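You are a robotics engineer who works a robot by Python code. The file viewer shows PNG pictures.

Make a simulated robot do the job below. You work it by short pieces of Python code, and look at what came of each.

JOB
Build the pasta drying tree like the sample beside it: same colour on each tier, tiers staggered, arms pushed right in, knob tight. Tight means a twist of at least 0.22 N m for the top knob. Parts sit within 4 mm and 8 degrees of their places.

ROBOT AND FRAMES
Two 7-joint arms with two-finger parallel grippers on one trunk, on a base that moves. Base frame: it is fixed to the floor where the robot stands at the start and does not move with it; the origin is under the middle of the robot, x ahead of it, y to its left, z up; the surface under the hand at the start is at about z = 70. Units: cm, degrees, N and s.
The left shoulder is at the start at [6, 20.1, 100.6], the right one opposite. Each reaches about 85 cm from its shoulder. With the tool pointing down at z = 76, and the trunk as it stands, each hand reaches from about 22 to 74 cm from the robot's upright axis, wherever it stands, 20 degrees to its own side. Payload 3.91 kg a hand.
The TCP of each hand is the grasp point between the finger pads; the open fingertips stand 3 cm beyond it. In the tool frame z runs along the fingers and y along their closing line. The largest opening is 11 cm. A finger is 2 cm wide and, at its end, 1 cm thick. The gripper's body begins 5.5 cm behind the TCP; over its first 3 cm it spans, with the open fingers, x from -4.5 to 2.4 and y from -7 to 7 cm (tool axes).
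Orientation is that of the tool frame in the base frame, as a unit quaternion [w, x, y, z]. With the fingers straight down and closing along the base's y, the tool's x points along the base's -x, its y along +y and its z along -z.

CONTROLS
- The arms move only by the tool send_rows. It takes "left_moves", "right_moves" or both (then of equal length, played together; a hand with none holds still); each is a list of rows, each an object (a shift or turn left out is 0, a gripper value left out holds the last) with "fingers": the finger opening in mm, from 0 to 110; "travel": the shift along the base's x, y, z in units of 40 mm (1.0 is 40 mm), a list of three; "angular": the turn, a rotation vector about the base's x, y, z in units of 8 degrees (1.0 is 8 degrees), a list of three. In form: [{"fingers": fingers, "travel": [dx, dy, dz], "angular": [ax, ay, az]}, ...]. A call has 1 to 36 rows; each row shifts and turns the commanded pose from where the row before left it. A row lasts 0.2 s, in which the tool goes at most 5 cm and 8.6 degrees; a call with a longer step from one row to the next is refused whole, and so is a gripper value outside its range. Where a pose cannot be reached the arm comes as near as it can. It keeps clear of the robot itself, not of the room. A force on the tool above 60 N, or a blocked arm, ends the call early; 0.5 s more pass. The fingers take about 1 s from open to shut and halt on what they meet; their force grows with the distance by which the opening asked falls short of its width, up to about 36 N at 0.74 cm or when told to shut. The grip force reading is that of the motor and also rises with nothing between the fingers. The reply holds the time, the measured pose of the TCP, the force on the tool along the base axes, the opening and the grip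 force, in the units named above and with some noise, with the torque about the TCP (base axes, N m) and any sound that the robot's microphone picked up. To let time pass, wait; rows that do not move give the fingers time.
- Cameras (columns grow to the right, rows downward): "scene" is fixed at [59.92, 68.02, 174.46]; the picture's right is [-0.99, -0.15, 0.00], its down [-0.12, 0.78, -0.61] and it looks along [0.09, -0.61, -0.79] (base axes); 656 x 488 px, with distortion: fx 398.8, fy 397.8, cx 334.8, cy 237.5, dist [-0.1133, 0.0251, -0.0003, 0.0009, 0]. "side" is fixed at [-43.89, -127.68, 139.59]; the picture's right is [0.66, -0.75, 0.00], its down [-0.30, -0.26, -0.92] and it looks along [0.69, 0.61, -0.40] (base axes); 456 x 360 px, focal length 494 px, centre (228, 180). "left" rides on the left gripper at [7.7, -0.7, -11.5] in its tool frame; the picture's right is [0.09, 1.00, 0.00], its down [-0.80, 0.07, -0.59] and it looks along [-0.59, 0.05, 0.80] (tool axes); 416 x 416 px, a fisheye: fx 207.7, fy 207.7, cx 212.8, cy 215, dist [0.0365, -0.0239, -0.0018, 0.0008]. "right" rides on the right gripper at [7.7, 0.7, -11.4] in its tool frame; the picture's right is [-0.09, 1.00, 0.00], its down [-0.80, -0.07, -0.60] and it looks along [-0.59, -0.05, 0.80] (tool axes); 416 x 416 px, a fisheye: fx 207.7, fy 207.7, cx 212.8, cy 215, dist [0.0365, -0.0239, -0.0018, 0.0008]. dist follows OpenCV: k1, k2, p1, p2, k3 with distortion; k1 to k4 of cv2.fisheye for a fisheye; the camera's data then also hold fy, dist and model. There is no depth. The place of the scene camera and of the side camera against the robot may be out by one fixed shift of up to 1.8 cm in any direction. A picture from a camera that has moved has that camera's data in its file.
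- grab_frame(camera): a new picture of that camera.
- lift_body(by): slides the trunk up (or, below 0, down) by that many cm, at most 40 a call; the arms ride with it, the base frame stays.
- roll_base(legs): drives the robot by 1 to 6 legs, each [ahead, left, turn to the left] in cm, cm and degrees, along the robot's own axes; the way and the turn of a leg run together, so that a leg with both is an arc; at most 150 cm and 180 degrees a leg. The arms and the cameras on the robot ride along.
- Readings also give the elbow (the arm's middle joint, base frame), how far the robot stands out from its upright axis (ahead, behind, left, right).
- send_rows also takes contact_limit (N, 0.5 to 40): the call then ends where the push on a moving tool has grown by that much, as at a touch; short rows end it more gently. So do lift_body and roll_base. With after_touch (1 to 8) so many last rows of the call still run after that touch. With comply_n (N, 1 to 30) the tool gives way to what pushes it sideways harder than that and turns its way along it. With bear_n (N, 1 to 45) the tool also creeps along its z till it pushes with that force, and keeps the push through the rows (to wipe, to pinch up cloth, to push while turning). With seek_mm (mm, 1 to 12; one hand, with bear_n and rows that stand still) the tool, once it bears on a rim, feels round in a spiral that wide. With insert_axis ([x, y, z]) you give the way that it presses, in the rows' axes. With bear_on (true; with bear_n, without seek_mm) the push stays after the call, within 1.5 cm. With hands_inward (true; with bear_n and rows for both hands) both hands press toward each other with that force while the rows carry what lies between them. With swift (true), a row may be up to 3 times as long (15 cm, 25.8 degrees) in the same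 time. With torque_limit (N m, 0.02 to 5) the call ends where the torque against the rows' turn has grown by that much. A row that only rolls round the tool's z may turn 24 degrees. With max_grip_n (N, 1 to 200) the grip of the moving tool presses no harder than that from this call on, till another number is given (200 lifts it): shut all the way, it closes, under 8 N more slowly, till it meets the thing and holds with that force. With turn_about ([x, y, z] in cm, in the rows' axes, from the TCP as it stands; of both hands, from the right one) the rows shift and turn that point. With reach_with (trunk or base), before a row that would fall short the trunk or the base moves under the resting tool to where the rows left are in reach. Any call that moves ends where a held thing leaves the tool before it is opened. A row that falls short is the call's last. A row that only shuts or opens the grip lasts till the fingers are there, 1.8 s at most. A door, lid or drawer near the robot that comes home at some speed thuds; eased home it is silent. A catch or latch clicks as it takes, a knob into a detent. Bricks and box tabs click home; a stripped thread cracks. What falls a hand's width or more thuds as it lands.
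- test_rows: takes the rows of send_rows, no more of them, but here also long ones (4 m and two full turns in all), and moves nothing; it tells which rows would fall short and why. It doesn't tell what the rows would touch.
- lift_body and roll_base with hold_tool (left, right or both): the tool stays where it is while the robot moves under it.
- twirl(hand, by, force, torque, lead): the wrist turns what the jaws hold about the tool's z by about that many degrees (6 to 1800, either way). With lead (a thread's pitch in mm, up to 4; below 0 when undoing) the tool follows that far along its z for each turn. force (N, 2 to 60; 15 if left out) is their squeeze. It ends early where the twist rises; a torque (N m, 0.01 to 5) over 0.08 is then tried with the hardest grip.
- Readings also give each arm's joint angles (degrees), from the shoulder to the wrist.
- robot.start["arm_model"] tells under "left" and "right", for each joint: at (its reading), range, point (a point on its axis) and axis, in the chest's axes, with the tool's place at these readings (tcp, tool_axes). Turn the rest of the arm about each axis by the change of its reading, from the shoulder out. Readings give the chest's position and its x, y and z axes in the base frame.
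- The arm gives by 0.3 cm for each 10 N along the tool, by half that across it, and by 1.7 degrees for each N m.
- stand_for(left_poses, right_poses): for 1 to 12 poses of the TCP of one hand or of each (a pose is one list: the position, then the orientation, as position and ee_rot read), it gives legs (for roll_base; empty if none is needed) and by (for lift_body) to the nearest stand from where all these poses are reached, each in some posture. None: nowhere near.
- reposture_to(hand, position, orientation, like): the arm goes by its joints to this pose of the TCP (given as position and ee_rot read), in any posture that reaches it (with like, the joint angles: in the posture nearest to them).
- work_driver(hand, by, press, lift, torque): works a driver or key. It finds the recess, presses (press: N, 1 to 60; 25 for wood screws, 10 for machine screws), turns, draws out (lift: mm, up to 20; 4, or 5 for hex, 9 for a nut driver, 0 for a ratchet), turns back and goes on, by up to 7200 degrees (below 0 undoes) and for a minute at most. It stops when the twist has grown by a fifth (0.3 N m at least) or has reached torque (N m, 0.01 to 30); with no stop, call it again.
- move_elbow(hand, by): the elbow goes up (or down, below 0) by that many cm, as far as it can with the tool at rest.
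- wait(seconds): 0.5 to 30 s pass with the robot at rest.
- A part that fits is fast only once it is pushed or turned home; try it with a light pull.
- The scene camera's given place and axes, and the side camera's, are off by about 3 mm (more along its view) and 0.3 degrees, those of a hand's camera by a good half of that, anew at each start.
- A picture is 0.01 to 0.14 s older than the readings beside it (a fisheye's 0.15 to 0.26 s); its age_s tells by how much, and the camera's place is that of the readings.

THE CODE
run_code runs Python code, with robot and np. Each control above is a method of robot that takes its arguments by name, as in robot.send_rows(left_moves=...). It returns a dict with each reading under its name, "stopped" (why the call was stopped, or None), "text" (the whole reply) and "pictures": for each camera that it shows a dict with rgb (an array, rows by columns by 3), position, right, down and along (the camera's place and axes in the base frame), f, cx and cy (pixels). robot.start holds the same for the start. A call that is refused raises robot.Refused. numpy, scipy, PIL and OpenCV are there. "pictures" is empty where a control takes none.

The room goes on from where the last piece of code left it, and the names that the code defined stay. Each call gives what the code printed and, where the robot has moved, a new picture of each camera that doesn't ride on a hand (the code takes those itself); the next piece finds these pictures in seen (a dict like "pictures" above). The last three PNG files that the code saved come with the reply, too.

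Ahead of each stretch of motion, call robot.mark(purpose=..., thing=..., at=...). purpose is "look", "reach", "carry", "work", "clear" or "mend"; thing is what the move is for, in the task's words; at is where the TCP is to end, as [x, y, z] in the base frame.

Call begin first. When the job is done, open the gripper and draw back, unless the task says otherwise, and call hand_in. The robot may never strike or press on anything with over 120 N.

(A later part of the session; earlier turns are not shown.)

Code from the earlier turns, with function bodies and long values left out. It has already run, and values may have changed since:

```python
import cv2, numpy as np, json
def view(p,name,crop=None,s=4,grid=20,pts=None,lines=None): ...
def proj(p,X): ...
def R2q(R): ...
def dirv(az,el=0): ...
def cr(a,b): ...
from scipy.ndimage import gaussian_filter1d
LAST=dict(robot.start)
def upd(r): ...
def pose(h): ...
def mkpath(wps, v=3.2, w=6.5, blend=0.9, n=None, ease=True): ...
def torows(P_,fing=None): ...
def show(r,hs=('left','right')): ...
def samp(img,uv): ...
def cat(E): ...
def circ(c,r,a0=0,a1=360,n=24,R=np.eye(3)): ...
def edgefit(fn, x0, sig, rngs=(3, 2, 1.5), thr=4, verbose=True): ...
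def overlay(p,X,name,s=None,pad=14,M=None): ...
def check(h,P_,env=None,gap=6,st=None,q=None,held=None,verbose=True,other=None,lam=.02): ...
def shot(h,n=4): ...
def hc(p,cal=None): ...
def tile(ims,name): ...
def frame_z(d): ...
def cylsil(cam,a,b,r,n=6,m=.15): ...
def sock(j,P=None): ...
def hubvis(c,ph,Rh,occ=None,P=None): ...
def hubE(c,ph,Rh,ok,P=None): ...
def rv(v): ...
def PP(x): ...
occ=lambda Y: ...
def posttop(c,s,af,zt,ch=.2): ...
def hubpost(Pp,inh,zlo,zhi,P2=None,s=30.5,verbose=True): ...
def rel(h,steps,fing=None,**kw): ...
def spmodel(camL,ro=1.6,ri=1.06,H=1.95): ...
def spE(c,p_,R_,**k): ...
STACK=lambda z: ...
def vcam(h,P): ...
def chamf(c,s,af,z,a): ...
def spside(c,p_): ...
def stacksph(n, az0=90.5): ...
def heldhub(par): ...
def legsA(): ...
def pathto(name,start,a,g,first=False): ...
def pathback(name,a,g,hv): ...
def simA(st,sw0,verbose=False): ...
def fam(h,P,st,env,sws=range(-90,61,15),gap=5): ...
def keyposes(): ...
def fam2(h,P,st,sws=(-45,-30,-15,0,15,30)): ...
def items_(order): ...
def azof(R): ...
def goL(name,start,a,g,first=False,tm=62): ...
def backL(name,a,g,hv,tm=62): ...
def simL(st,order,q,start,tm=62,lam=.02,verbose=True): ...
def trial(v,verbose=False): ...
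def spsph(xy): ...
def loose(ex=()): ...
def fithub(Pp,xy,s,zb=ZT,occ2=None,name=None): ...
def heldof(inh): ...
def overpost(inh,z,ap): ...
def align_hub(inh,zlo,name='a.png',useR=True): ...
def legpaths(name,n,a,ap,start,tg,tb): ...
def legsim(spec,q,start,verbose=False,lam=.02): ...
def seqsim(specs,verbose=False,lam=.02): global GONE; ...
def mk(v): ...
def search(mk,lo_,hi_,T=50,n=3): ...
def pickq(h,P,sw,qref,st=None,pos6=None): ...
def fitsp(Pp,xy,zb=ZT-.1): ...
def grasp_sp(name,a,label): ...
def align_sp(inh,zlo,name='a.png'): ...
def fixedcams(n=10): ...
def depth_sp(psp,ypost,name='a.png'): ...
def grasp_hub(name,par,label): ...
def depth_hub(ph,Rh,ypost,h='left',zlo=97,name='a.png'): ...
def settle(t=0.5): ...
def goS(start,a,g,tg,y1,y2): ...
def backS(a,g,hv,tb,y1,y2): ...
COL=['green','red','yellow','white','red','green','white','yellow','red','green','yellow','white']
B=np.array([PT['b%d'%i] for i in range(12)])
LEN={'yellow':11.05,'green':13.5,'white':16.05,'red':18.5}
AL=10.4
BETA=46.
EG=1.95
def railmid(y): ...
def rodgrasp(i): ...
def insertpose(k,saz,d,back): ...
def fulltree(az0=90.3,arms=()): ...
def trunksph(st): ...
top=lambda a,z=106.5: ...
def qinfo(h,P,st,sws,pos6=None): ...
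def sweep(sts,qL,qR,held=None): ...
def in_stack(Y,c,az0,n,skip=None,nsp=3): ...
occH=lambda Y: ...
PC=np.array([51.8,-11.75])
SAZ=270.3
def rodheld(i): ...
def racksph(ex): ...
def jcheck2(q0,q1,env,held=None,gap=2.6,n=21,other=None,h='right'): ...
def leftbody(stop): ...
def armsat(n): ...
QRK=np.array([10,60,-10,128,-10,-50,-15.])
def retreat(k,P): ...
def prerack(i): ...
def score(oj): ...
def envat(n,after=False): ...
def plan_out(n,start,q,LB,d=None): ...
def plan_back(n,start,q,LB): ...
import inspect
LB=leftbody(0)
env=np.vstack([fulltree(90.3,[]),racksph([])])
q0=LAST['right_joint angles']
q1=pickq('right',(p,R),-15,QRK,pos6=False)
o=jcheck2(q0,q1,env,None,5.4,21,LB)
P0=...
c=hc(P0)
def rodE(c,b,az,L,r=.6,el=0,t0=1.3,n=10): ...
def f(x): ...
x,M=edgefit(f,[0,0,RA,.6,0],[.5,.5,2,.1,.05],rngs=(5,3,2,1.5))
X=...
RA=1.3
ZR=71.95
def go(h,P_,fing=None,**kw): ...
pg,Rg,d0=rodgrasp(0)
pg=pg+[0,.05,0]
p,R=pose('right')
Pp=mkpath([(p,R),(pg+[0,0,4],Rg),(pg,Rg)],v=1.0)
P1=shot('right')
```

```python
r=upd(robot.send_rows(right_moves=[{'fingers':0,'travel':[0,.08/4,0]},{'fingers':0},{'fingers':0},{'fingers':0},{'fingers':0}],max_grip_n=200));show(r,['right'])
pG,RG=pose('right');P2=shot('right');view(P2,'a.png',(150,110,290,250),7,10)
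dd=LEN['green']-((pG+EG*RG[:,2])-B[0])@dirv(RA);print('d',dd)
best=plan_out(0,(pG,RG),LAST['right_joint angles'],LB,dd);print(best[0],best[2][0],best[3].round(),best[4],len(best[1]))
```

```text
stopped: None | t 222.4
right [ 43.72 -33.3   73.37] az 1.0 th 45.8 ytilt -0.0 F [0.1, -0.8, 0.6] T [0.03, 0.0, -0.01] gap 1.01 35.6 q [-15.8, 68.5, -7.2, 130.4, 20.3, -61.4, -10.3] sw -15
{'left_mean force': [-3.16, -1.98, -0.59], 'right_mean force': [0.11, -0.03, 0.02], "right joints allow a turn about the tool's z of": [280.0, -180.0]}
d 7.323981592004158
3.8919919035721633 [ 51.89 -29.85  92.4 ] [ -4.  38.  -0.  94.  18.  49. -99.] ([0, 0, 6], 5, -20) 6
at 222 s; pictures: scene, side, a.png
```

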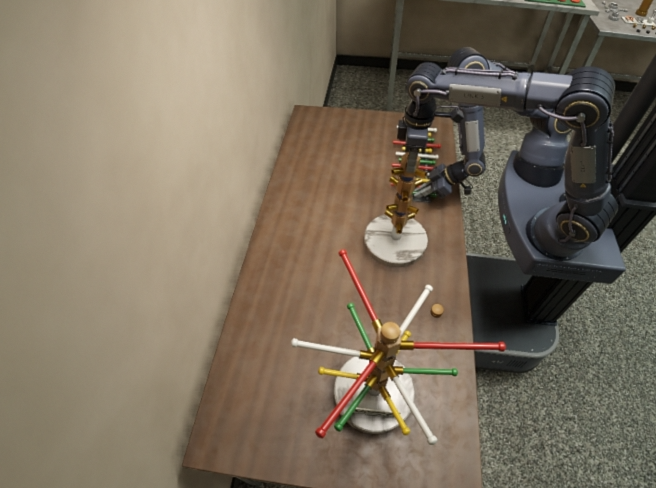

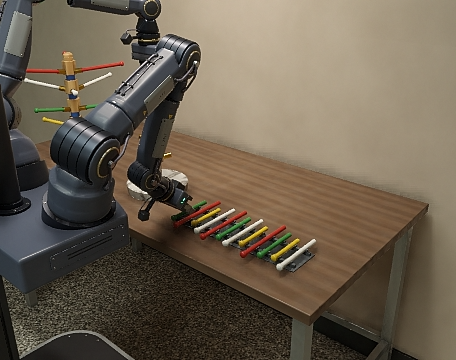

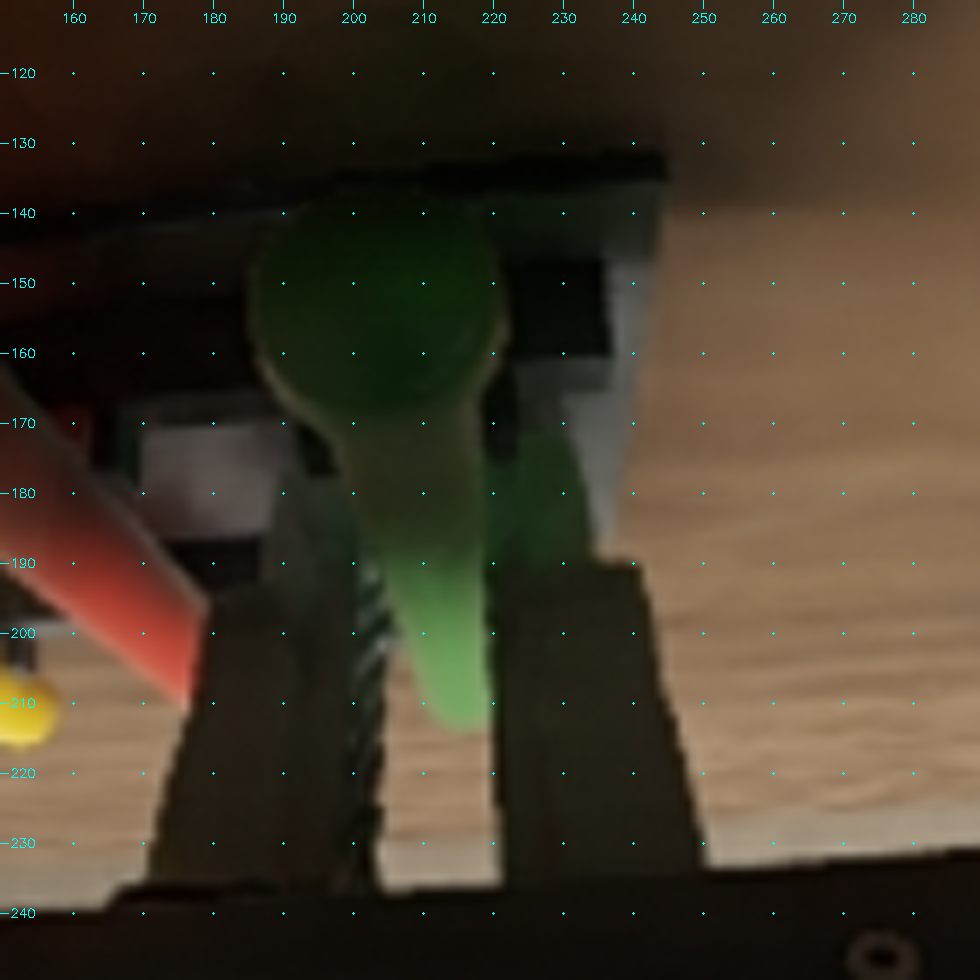

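```python
fl=lambda v:[float(a) for a in v]
def repo(h,P_,q):
    r=upd(robot.reposture_to(hand=h,position=fl(P_[0]),orientation=fl(R2q(P_[1])),like=fl(q)));show(r,[h]);return r
robot.mark(purpose='carry',thing='green arm',at=fl(insertpose(1,SAZ,dd,0)[0]))
r=go('right',best[1])
if r['stopped'] is None and abs(LAST['right_finger_gap']-1.0)<.2:
    o=jcheck2(LAST['right_joint angles'],best[3],envat(0),rodheld(0),1.2,21,LB);print(o[:,:5].min(0).round(1));print(o[::2,5:].round(1))
    if score(o)>3:
        repo('right',best[2],best[3]);settle()
        PR=shot('right');PL=shot('left');sc,sd_=fixedcams()
        tile([view(PR,None,(150,110,290,270),6,10),view(PL,None,(40,60,260,220),5,20)],'a.png')
        uv=proj(sd_,[[51.8,-18,89]])[0];a=view(sd_,None,(uv[0]-50,uv[1]-50,uv[0]+60,uv[1]+40),7,10)
        uv=proj(sc,[[51.8,-18,89]])[0];b=view(sc,None,(uv[0]-50,uv[1]-50,uv[0]+60,uv[1]+40),7,10);tile([a,b],'b.png')
```

```text
stopped: None | t 223.9
right [ 43.71 -33.19  79.33] az 1.0 th 45.8 ytilt -0.0 F [0.9, 0.3, 0.0] T [0.01, 0.01, -0.02] gap 1.01 36.1 q [-20.4, 55.7, -7.0, 135.7, 25.7, -54.1, -14.1] sw -14
{"right joints allow a turn about the tool's z of": [290.0, -190.0]}
[13.5  3.8  5.4  3.3 14.2]
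[[ 43.6 -33.1  79.5]
 [ 44.9 -31.8  78.9]
 [ 46.1 -30.6  78.7]
 [ 47.3 -29.6  79. ]
 [ 48.4 -28.7  79.8]
 [ 49.5 -28.1  81. ]
 [ 50.4 -27.7  82.6]
 [ 51.1 -27.7  84.7]
 [ 51.6 -28.1  87. ]
 [ 51.9 -28.8  89.6]
 [ 51.9 -29.9  92.4]]
stopped: None | t 226.8
right [ 51.88 -29.97  92.45] az 90.3 th 56.1 ytilt 0.2 F [0.2, 0.3, 0.3] T [0.04, 0.02, -0.03] gap 1.01 36.0 q [-2.5, 37.6, 1.9, 94.4, 16.8, 48.5, -97.5] sw -21
at 227 s; pictures: scene, side, a.png, b.png
```

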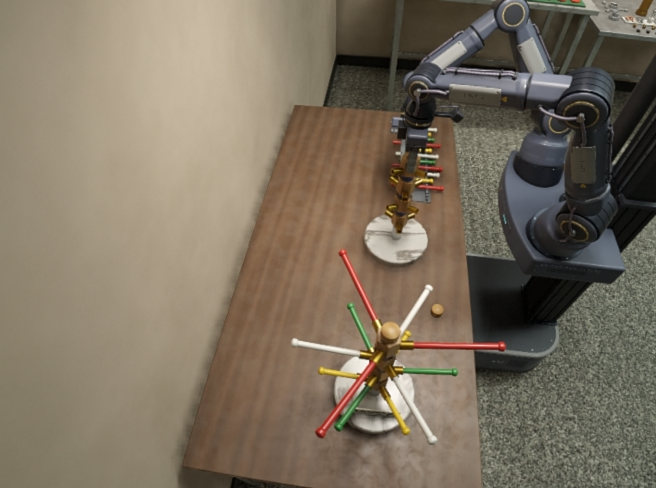

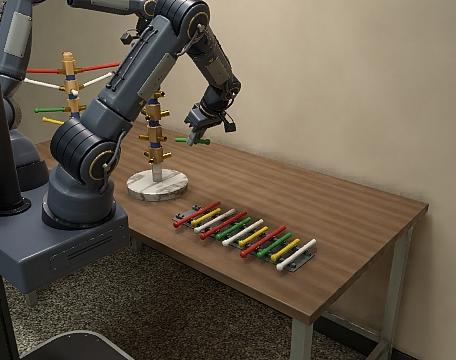

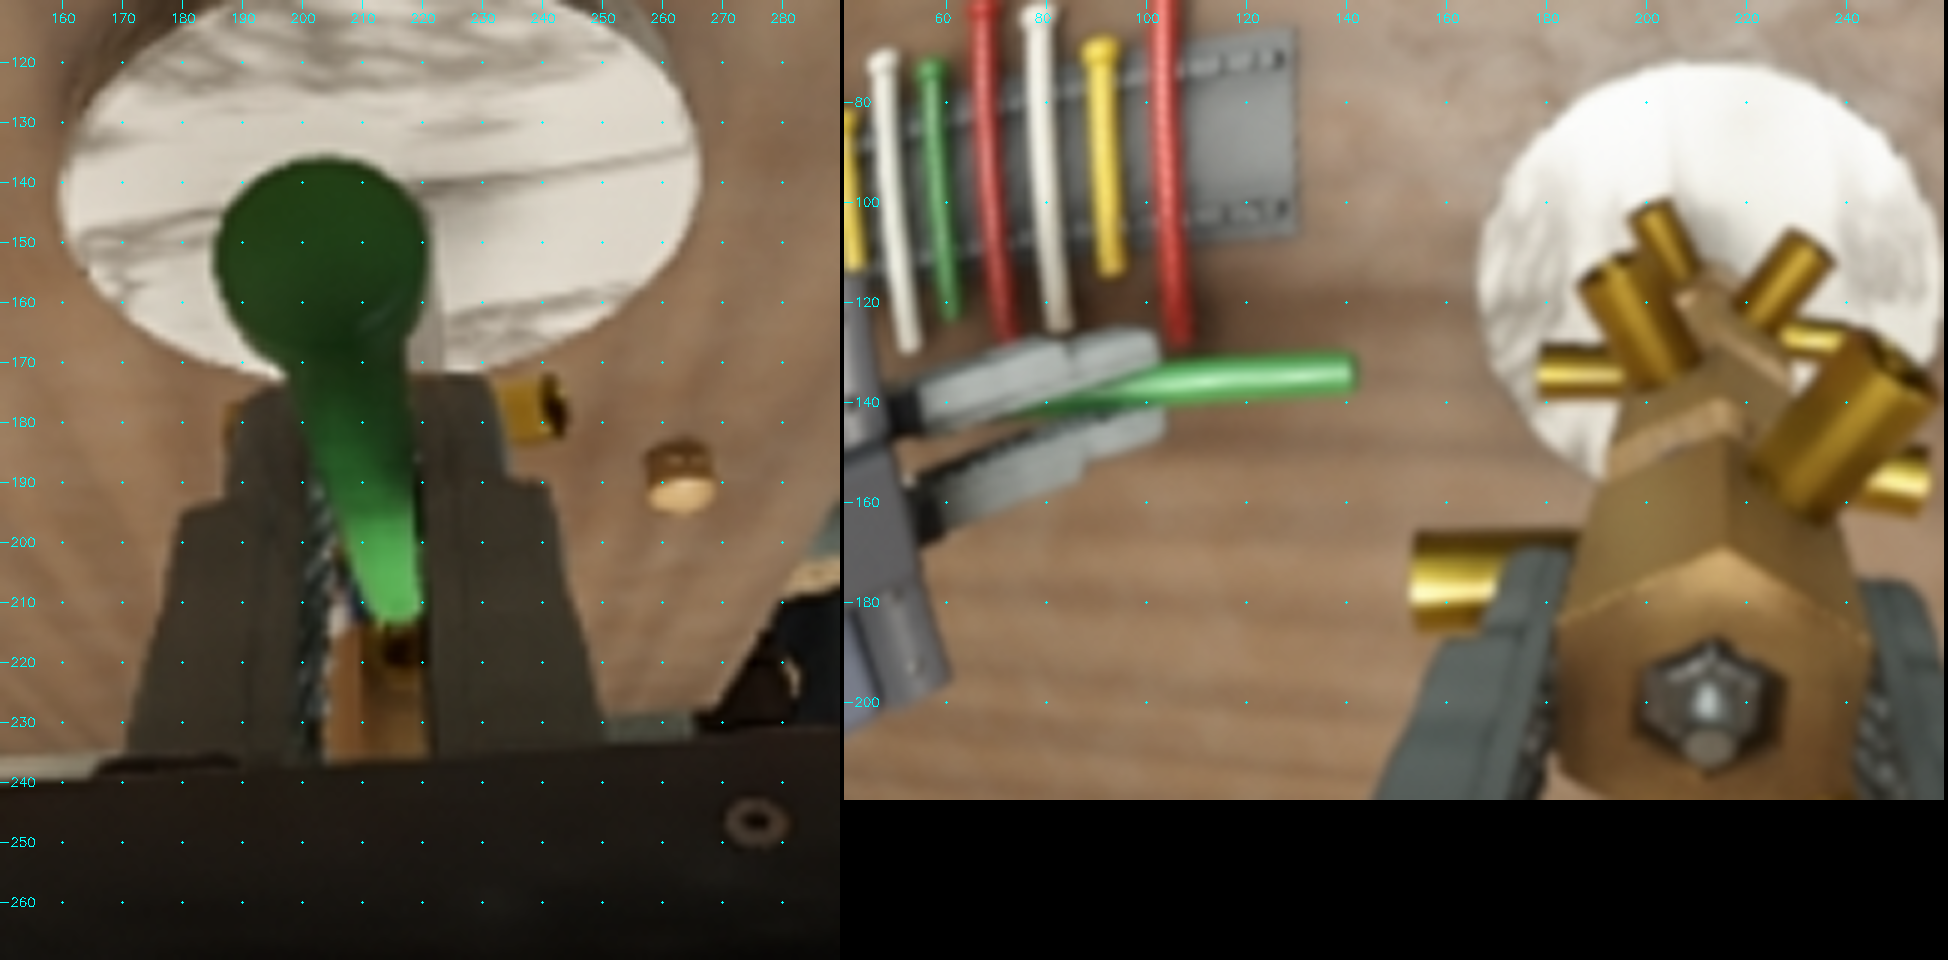

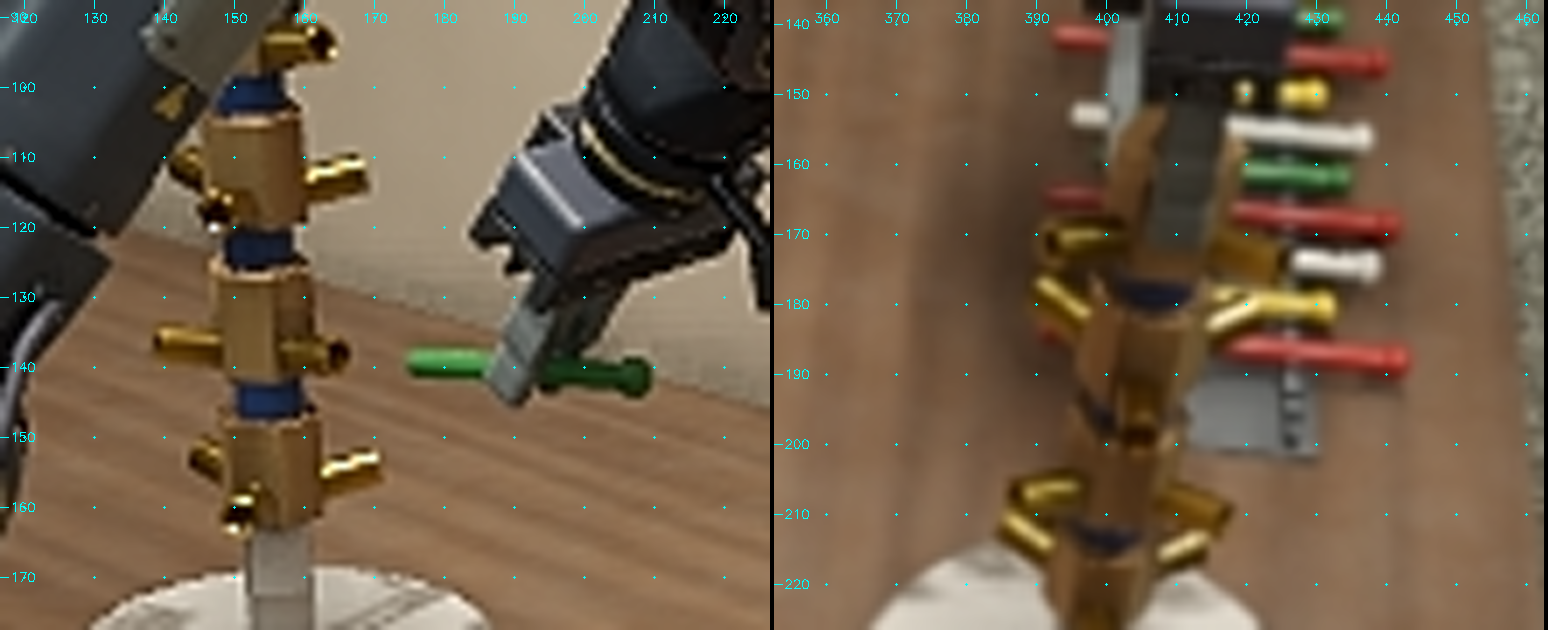

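```python
RR=.58
def sockW(k,saz,pc=None):
    pc=PC if pc is None else pc
    a=np.r_[pc,79.9+7*k+1.15]+2.135*dirv(saz);u=dirv(saz,AL);return a,u,a+2.84*u
def rodW(p,R,d,beta=BETA,eg=EG):
    # tip, direction tip->cap
    u=-R@np.array([-np.sin(np.radians(beta)),0,np.cos(np.radians(beta))]);return p+eg*R[:,2]-d*u,u
pT,RT=pose('right');print(rodW(pT,RT,dd),sockW(1,SAZ))
def arc_toward(c,cen,u,r,half=60,n=7,sign=1):
    v=c['position']-cen;v=v-u*(v@u);v=sign*v/np.linalg.norm(v);w=cr(u,v);return circ(cen,r,-half,half,n,np.c_[v,w,u])
def parts(c,name,tip,ur,a,us):
    m=a+2.84*us;cp=c['position']
    if name=='left':
        return [cat(cylsil(cp,tip+.3*ur,tip+4*ur,RR,7,.05)+[arc_toward(c,tip,ur,RR-.03,50,4)]),cat(cylsil(cp,a+1.2*us,m,.885,5,.15)+[arc_toward(c,m,us,.885,50,4)])]
    if name=='side':
        return [cat(cylsil(cp,tip+.3*ur,tip+4*ur,RR,7,.05)+[arc_toward(c,tip,ur,RR-.03,50,4)]),cat(cylsil(cp,a+.8*us,m,.885,5,.15)+[arc_toward(c,m,us,.885,70,6,-1),circ(m,.62,0,360,8,frame_z(us))])]
    if name=='right':
        return [cat(cylsil(cp,tip+.3*ur,tip+4*ur,RR,7,.05)+[arc_toward(c,tip,ur,RR-.03,60,5)]),cat([arc_toward(c,m,us,.62,70,7,-1)])]
tip,ur=rodW(pT,RT,dd);a,us,m=sockW(1,SAZ);ims=[]
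for c,nm in((hc(PL),'left'),(sd_,'side'),(hc(PR),'right')):
    E=parts(c,nm,tip,ur,a,us);ims.append(overlay(c,np.vstack([e[0] for e in E]),None,s=(8 if nm=='left' else 14),pad=8))
tile(ims,'a.png')
```

```text
(array([ 51.86, -21.66,  89.51]), array([ 0.  , -0.98,  0.18])) (array([ 51.81, -13.88,  88.05]), array([ 0.01, -0.98,  0.18]), array([ 51.83, -16.68,  88.56]))
at 227 s; pictures: a.png
```

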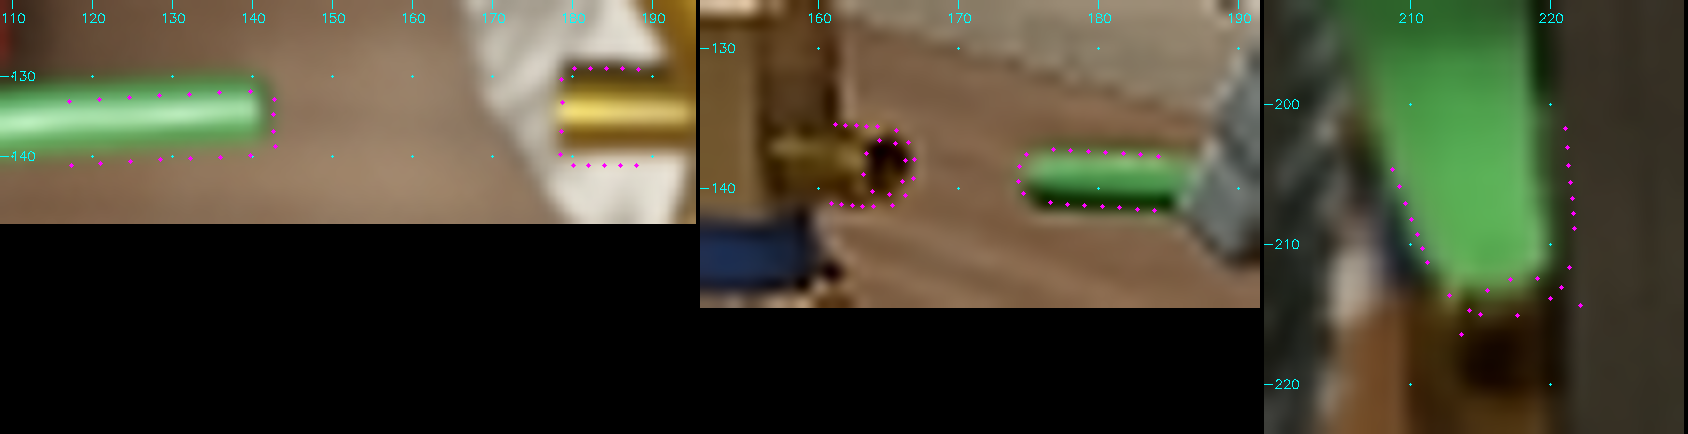

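```python
def parts(c,name,tip,ur,a,us):
    m=a+2.84*us;cp=c['position']
    if name=='left':
        return [cat(cylsil(cp,tip+.3*ur,tip+4*ur,RR,7,.05)+[arc_toward(c,tip,ur,RR-.03,50,4)]),cat(cylsil(cp,a+1.3*us,m,.885,5,.15)+[arc_toward(c,m,us,.885,50,4)])]
    if name=='side':
        return [cat(cylsil(cp,tip+.3*ur,tip+4*ur,RR,7,.05)+[arc_toward(c,tip,ur,RR-.03,50,4)]),cat(cylsil(cp,a+1.2*us,m,.885,5,.15)+[arc_toward(c,m,us,.885,70,6,-1),circ(m,.55,0,360,8,frame_z(us))])]
    if name=='right':
        return [cat(cylsil(cp,tip+.3*ur,tip+3*ur,RR,5,.05)[:2]+[arc_toward(c,tip,ur,RR-.03,60,5)]),cat([arc_toward(c,m,us,.6,75,7,1)])]
def sepfit(c,nm,tip,ur,a,us,which,rngs=(3,2,1.5)):
    # shift across the line of sight only
    X0=tip if which==0 else a+2.84*us;v=X0-c['position'];v/=np.linalg.norm(v);n1=cr(us,v);n1/=np.linalg.norm(n1);n2=cr(v,n1)
    def f(x):
        d=x[0]*n1+x[1]*n2
        return [(c,*parts(c,nm,tip+d,ur,a+d,us)[which])]
    x,M=edgefit(f,[0,0],[.4,.4],rngs=rngs,thr=3,verbose=False)
    return x,n1,n2,f(x)[0][1]
def relmeas(cams,tip,ur,a,us,name='a.png'):
    out={};ims=[]
    for c,nm in cams:
        xr,n1,n2,Xr=sepfit(c,nm,tip,ur,a,us,0);xs,m1,m2,Xs=sepfit(c,nm,tip,ur,a,us,1)
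        print(nm,'n1',n1.round(2),'n2',n2.round(2),'rod',xr.round(2),'sock',xs.round(2),'rod-sock',(xr-xs).round(2));out[nm]=(xr,xs,n1,n2)
        ims.append(overlay(c,np.vstack([Xr,Xs]),None,s=(8 if nm=='left' else 14),pad=8))
    tile(ims,name);return out
o=relmeas([(hc(PL),'left'),(sd_,'side'),(hc(PR),'right')],tip,ur,a,us)
e=tip-a;print('nominal off-axis',e-us*(e@us))
```

```text
left n1 [0.97 0.05 0.25] n2 [-0.03 -0.95  0.3 ] rod [0.08 0.27] sock [-0.19  0.07] rod-sock [0.27 0.2 ]
side n1 [0.29 0.17 0.94] n2 [ 0.72 -0.69 -0.09] rod [-0.06  0.12] sock [-0.05 -0.05] rod-sock [-0.01  0.17]
right n1 [0.98 0.04 0.17] n2 [ 0.17 -0.36 -0.92] rod [0.09 0.24] sock [0.14 0.09] rod-sock [-0.05  0.15]
nominal off-axis [0.   0.01 0.03]
at 227 s; pictures: a.png
```

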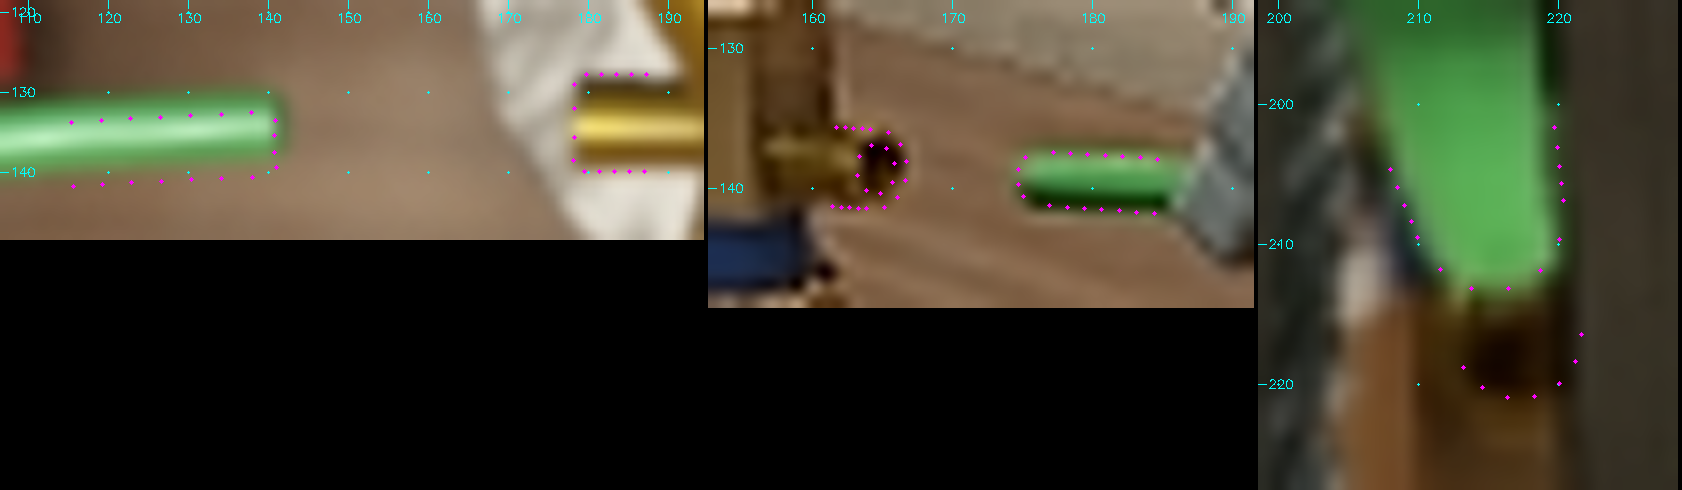

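```python
def profile(c,A,u,t0,t1,w=1.6,n=12):
    v=A+(t0+t1)/2*u-c['position'];v/=np.linalg.norm(v);n1=cr(u,v);n1/=np.linalg.norm(n1)
    s=np.arange(-w,w+.001,.02);T=np.linspace(t0,t1,n)
    X=A+T[:,None,None]*u+s[None,:,None]*n1;uv=proj(c,X.reshape(-1,3)).reshape(n,len(s),2)
    return s,samp(c['rgb'],uv).mean(0),n1
def outer(s,I,r):
    # outer edges of a bar of radius r: strongest symmetric pair of gradients
    g=np.linalg.norm(np.gradient(gaussian_filter1d(I,1.5,axis=0),axis=0),axis=1)
    L=np.log(I+12);ch=L-L.mean(1,keepdims=True);gc=np.linalg.norm(np.gradient(gaussian_filter1d(ch,1.5,axis=0),axis=0),axis=1)
    G=g/g.max()+gc/gc.max();best=None
    for rr in np.arange(r-.08,r+.13,.02):
        cs=np.arange(-.6,.601,.01);sc_=np.sqrt(np.interp(cs-rr,s,G)*np.interp(cs+rr,s,G));k=sc_.argmax()
        if best is None or sc_[k]>best[0]:best=(sc_[k],cs[k],rr)
    return best[1],best[2]
def plotprof(items,name):
    ims=[]
    for (s,I,cen,rr,lab) in items:
        im=np.full((300,len(s)*3,3),30,np.uint8);im[:40]=np.repeat(np.clip(I,0,255).astype(np.uint8),3,0)[None]
        for ch,col in enumerate([(255,60,60),(60,255,60),(90,90,255)]):
            cv2.polylines(im,[np.c_[np.arange(len(s))*3,298-I[:,ch]].astype(np.int32)],False,col,1,cv2.LINE_AA)
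        for e in(cen-rr,cen+rr):
            X=int((e-s[0])/.02*3);cv2.line(im,(X,0),(X,300),(255,0,255),1)
        cv2.putText(im,lab+' %.2f r%.2f'%(cen,rr),(5,60),0,.5,(255,255,0),1);ims.append(im)
    tile(ims,name)
items=[]
for c,nm in((hc(PL),'left'),(sd_,'side')):
    s,I,n1=profile(c,tip,ur,.6,2.6);items.append((s,I,*outer(s,I,RR),nm+' rod'))
    s,I,n1=profile(c,a,us,1.5,2.5);items.append((s,I,*outer(s,I,.885),nm+' sock'));print(nm,n1)
plotprof(items,'a.png')
```

```text
left [0.97 0.05 0.25]
side [0.29 0.17 0.94]
at 227 s; pictures: a.png
```

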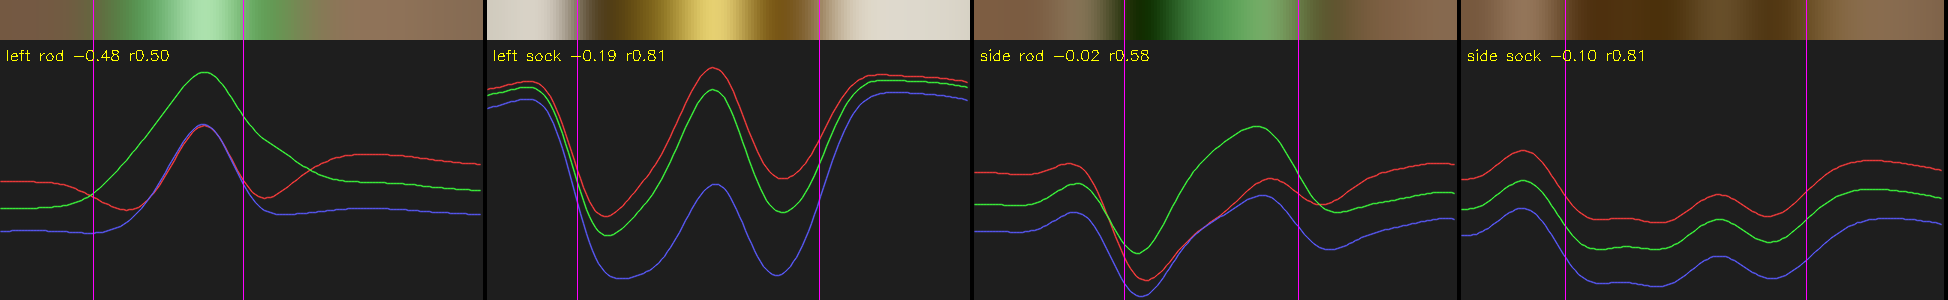

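```python
def state(k,d,saz=None):
    p,R=pose('right');tip,ur=rodW(p,R,d);a,us,m=sockW(k,saz or SAZ);e=tip-a
    print('back %.2f'%(e@us),'off',(e-us*(e@us)).round(2),'F along %.1f'%(np.array(LAST['right_wrist_force'])@us),'left',LAST['left_position'],LAST['left_wrist_force'],LAST['left_ft_torque']);return e@us
dd=7.12
robot.mark(purpose='carry',thing='green arm',at=fl(insertpose(1,SAZ,dd,0)[0]))
st=[list(-us*s+np.array([.06/4,0,-.02/4])*(i<4)) for i,s in enumerate([.3,.5,.5,.5,.5,.5,.5,.5,.5,.4,.3,.25,.25,.25,.25,.3,.3,.3,.3,.3,.3,.2,.2])]
r=rel('right',st,contact_limit=6);state(1,dd);print(r['text'][:1500])
settle();state(1,dd);PL=shot('left');PR=shot('right');sc,sd_=fixedcams();uv=proj(sd_,[[51.8,-18,89]])[0]
tile([view(PL,None,(110,90,230,190),7,10),view(sd_,None,(uv[0]-30,uv[1]-30,uv[0]+40,uv[1]+25),12,10)],'a.png')
```

```text
stopped: stopped in row 23 (right hand): the force on the tool changed by as much as was asked; the commanded pose now lies on the row's line, as far along as the tool got | t 232.5
right [ 52.03 -22.16  91.  ] az 90.0 th 55.9 ytilt 0.1 F [0.4, -0.9, 2.5] T [0.21, 0.0, -0.01] gap 1.01 35.6 q [-9.8, 43.4, 3.6, 93.1, 17.0, 41.9, -90.3] sw -22
{"right joints allow a turn about the tool's z of": [290.0, -140.0], 'stopped in row 23 (right hand)': "the force on the tool changed by as much as was asked; the commanded pose now lies on the row's line, as far along as the tool got"}
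back 0.19 off [0.21 0.02 0.08] F along 1.3 left [51.69, -11.74, 106.58] [-0.8, -2.7, -1.2] [-0.07, 0.0, 0.04]
clock: 232.5
left_position: [51.69, -11.74, 106.58]
left_ee_rot: [-0.003, -0.003, 1.0, 0.001]
left_wrist_force: [-0.8, -2.7, -1.2]
left_ft_torque: [-0.07, 0.0, 0.04]
left_finger_gap: 4.1
left_gripper_force: 35.9
left_joint angles: [-33.7, 31.8, -18.2, 77.5, -9.8, 78.6, 20.4]
left_elbow: [22.74, -1.02, 133.58]
right_position: [52.03, -22.16, 91.0]
right_ee_rot: [-0.207, 0.676, -0.676, -0.208]
right_wrist_force: [0.4, -0.9, 2.5]
right_ft_torque: [0.21, 0.0, -0.01]
right_finger_gap: 1.01
right_gripper_force: 35.6
right_joint angles: [-9.8, 43.4, 3.6, 93.1, 17.0, 41.9, -90.3]
right_elbow: [30.77, -46.67, 127.33]
right joints allow a turn about the tool's z of: [290.0, -140.0]
trunk travel left (down, up): [-47.5, 11.5]
robot x, y, heading: [1.8, -21.78, 0.2]
stands out: [55.5, 28.7, 29.7, 31.5]
chest position: [2.36, -21.95, 103.07]
chest axes: [[1.0, 0.0, -0.0021], [0.0, 1.0, 0.0004], [0.0021, -0.0004, 1.0]]
stopped in row 23 (right hand): the force on the tool changed by as much as was asked; the commanded pose now lies on the row's line, as far along as the tool got
back 0.19 off [0.2  0.02 0.08] F along 0.1 left [51.69, -11.74, 106.58] [-0.4, -2.0, -1.0] [-0.05, 0.0, 0.04]
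at 233 s; pictures: scene, side, a.png
```

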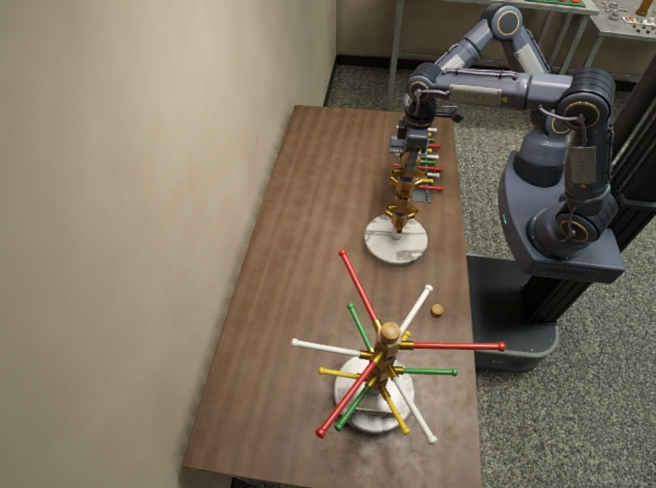

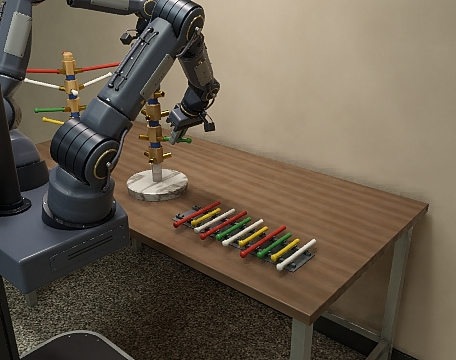

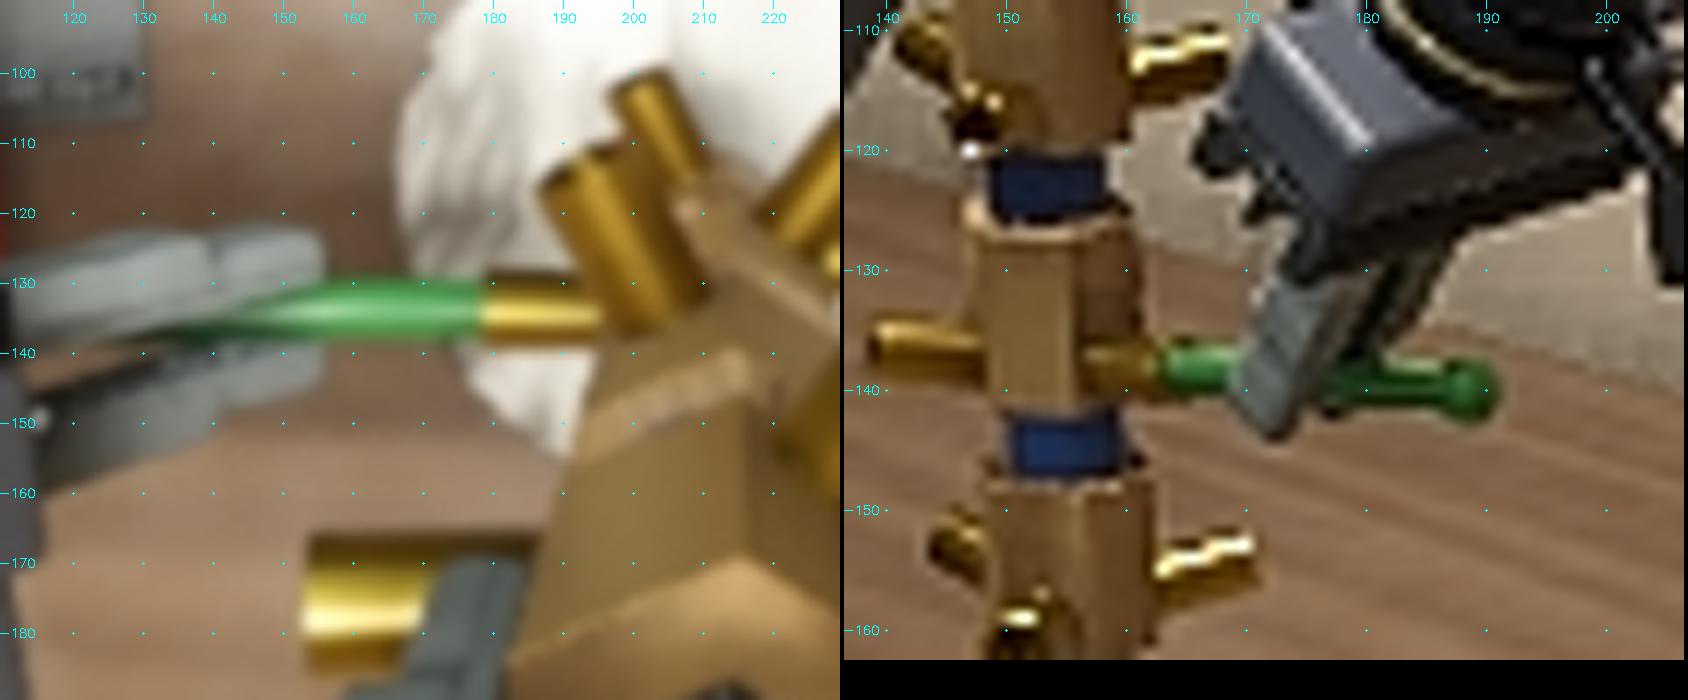

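```python
print([k for k in r.keys()]);
robot.mark(purpose='work',thing='green arm',at=fl(insertpose(1,SAZ,dd,0)[0]))
r=upd(robot.send_rows(right_moves=[{} for _ in range(8)],bear_n=14,insert_axis=fl(-us)));show(r);state(1,dd);print(r['text'][-700:])
```

```text
['stopped', 'text', 'clock', 'left_position', 'left_ee_rot', 'left_wrist_force', 'left_ft_torque', 'left_finger_gap', 'left_gripper_force', 'left_joint angles', 'left_elbow', 'right_position', 'right_ee_rot', 'right_wrist_force', 'right_ft_torque', 'right_finger_gap', 'right_gripper_force', 'right_joint angles', 'right_elbow', "right joints allow a turn about the tool's z of", 'trunk travel left (down, up)', 'robot x, y, heading', 'stands out', 'chest position', 'chest axes', 'stopped in row 23 (right hand)', 'pictures']
stopped: None | t 234.9
left [ 51.68 -11.8  106.59] az 0.3 th 90.3 ytilt 0.2 F [-0.1, 1.2, -1.2] T [0.0, 0.0, -0.02] gap 4.1 35.6 q [-33.7, 31.8, -18.2, 77.5, -9.9, 78.6, 20.4] sw 11
right [ 51.9  -22.19  91.04] az 90.2 th 56.1 ytilt 0.1 F [-1.1, -13.5, 7.4] T [0.19, 0.05, 0.12] gap 1.01 36.0 q [-10.2, 43.6, 3.4, 92.7, 16.7, 42.1, -89.8] sw -22
{'left_mean force': [-0.22, 0.16, -1.36], 'right_mean force': [-1.39, -11.47, 5.98], "right joints allow a turn about the tool's z of": [290.0, -140.0]}
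back 0.23 off [0.05 0.02 0.08] F along 14.6 left [51.68, -11.8, 106.59] [-0.1, 1.2, -1.2] [0.0, 0.0, -0.02]
 20.4]
left_elbow: [22.98, -1.15, 133.62]
right_position: [51.9, -22.19, 91.04]
right_ee_rot: [-0.205, 0.677, -0.675, -0.207]
right_wrist_force: [-1.1, -13.5, 7.4]
right_mean force: [-1.39, -11.47, 5.98]
right_ft_torque: [0.19, 0.05, 0.12]
right_finger_gap: 1.01
right_gripper_force: 36.0
right_joint angles: [-10.2, 43.6, 3.4, 92.7, 16.7, 42.1, -89.8]
right_elbow: [31.09, -46.51, 127.52]
right joints allow a turn about the tool's z of: [290.0, -140.0]
trunk travel left (down, up): [-47.5, 11.5]
robot x, y, heading: [1.79, -21.78, 0.2]
stands out: [55.5, 28.7, 29.6, 31.5]
chest position: [2.27, -21.97, 103.06]
chest axes: [[1.0, -0.0002, -0.0018], [0.0002, 1.0, 0.0013], [0.0018, -0.0013, 1.0]]
at 235 s; pictures: scene, side
```

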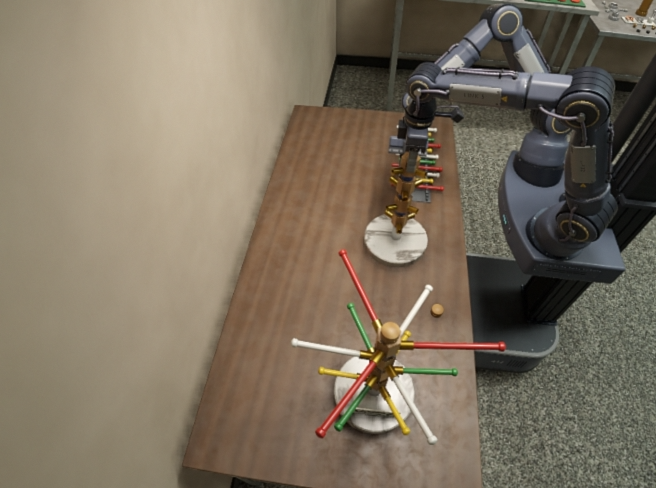

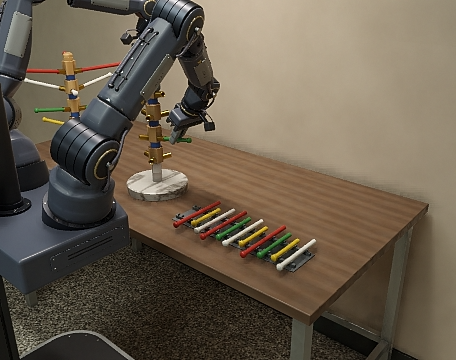

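```python
r=settle();state(1,dd);print(r['right_mean force'],r['left_mean force'],LAST['right_ft_torque'])
f0=np.array(r['right_mean force'])@us
if abs(f0)<3:
    r=rel('right',[list(us*.08)]*5+[[0,0,0]]*3,contact_limit=5);state(1,dd);print(r.get('right_mean force'))
```

```text
back 0.23 off [0.05 0.01 0.07] F along 15.0 left [51.68, -11.8, 106.59] [0.5, 0.3, -1.7] [0.04, 0.01, -0.01]
[-0.86, -13.53, 7.31] [-0.1, -0.02, -1.09] [0.18, 0.01, 0.1]
at 235 s; pictures: scene, side
```

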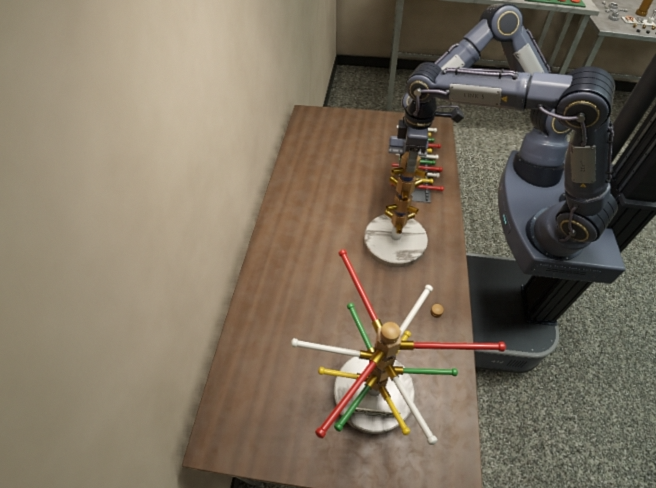

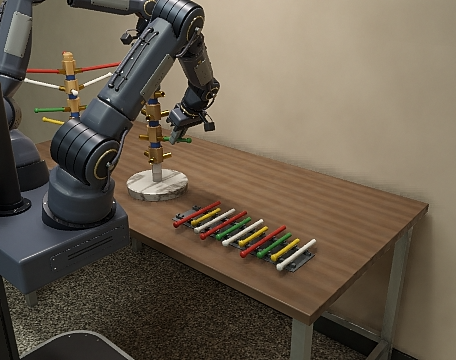

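```python
PLa=shot('left',8)
r=rel('right',[list(us*.14)]*3+[[0,0,0]]*3);state(1,dd);print(r.get('right_mean force'),np.array(r['right_mean force'])@us)
PLb=shot('left',8)
tile([view(PLa,None,(110,110,210,160),9,10),view(PLb,None,(110,110,210,160),9,10)],'a.png')
```

```text
stopped: None | t 236.7
right [ 51.89 -22.21  91.02] az 90.1 th 56.0 ytilt 0.2 F [-0.1, -5.9, 4.2] T [0.18, 0.0, 0.04] gap 1.01 36.0 q [-9.9, 43.5, 3.6, 92.9, 16.8, 41.9, -90.0] sw -22
{'left_mean force': [-0.05, -0.71, -1.4], 'right_mean force': [0.27, -5.59, 4.24], "right joints allow a turn about the tool's z of": [290.0, -140.0]}
back 0.24 off [0.06 0.01 0.07] F along 6.6 left [51.69, -11.75, 106.6] [-0.5, -1.2, -0.8] [-0.07, -0.01, 0.02]
[0.27, -5.59, 4.24] 6.264880815284964
at 237 s; pictures: scene, side, a.png
```

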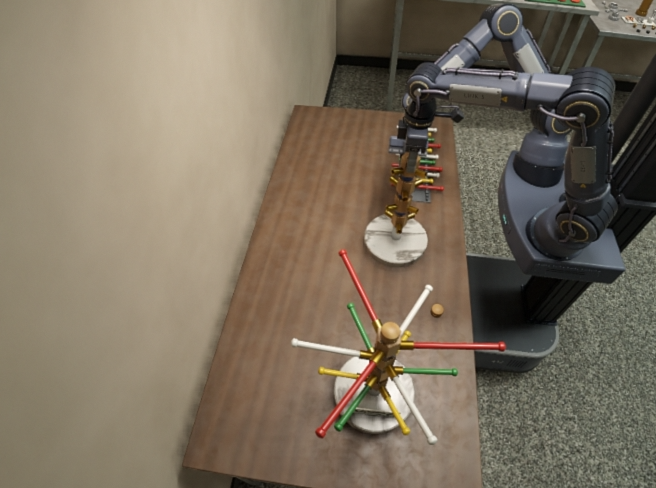

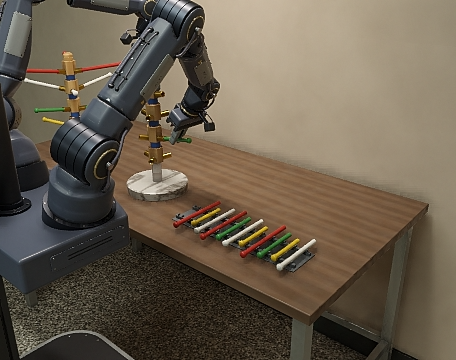

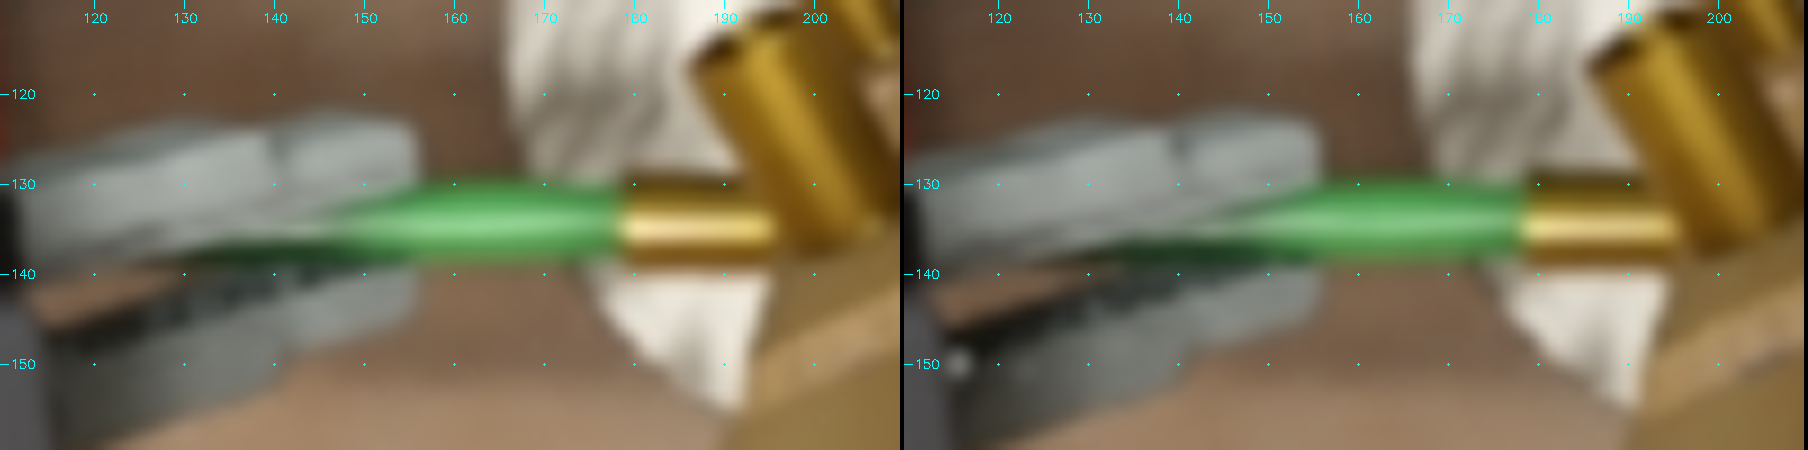

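```python
r=rel('right',[list(us*.18)]*3+[[0,0,0]]*3);state(1,dd);print(r.get('right_mean force'),np.array(r['right_mean force'])@us)
PLc=shot('left',8)
tile([view(PLb,None,(110,110,210,160),9,10),view(PLc,None,(110,110,210,160),9,10)],'a.png')
```

```text
stopped: None | t 238.0
right [ 51.95 -22.48  91.16] az 90.0 th 55.9 ytilt 0.1 F [0.1, 1.9, 2.6] T [0.25, 0.01, -0.04] gap 1.01 35.8 q [-9.3, 43.3, 3.8, 93.2, 16.9, 42.0, -90.4] sw -22
{'left_mean force': [-0.32, -2.3, -1.21], 'right_mean force': [0.07, 1.19, 2.26], "right joints allow a turn about the tool's z of": [290.0, -140.0]}
back 0.53 off [0.13 0.03 0.18] F along -1.4 left [51.69, -11.73, 106.59] [0.7, -2.9, -1.9] [-0.12, 0.03, 0.0]
[0.07, 1.19, 2.26] -0.7621002416366995
at 238 s; pictures: scene, side, a.png
```

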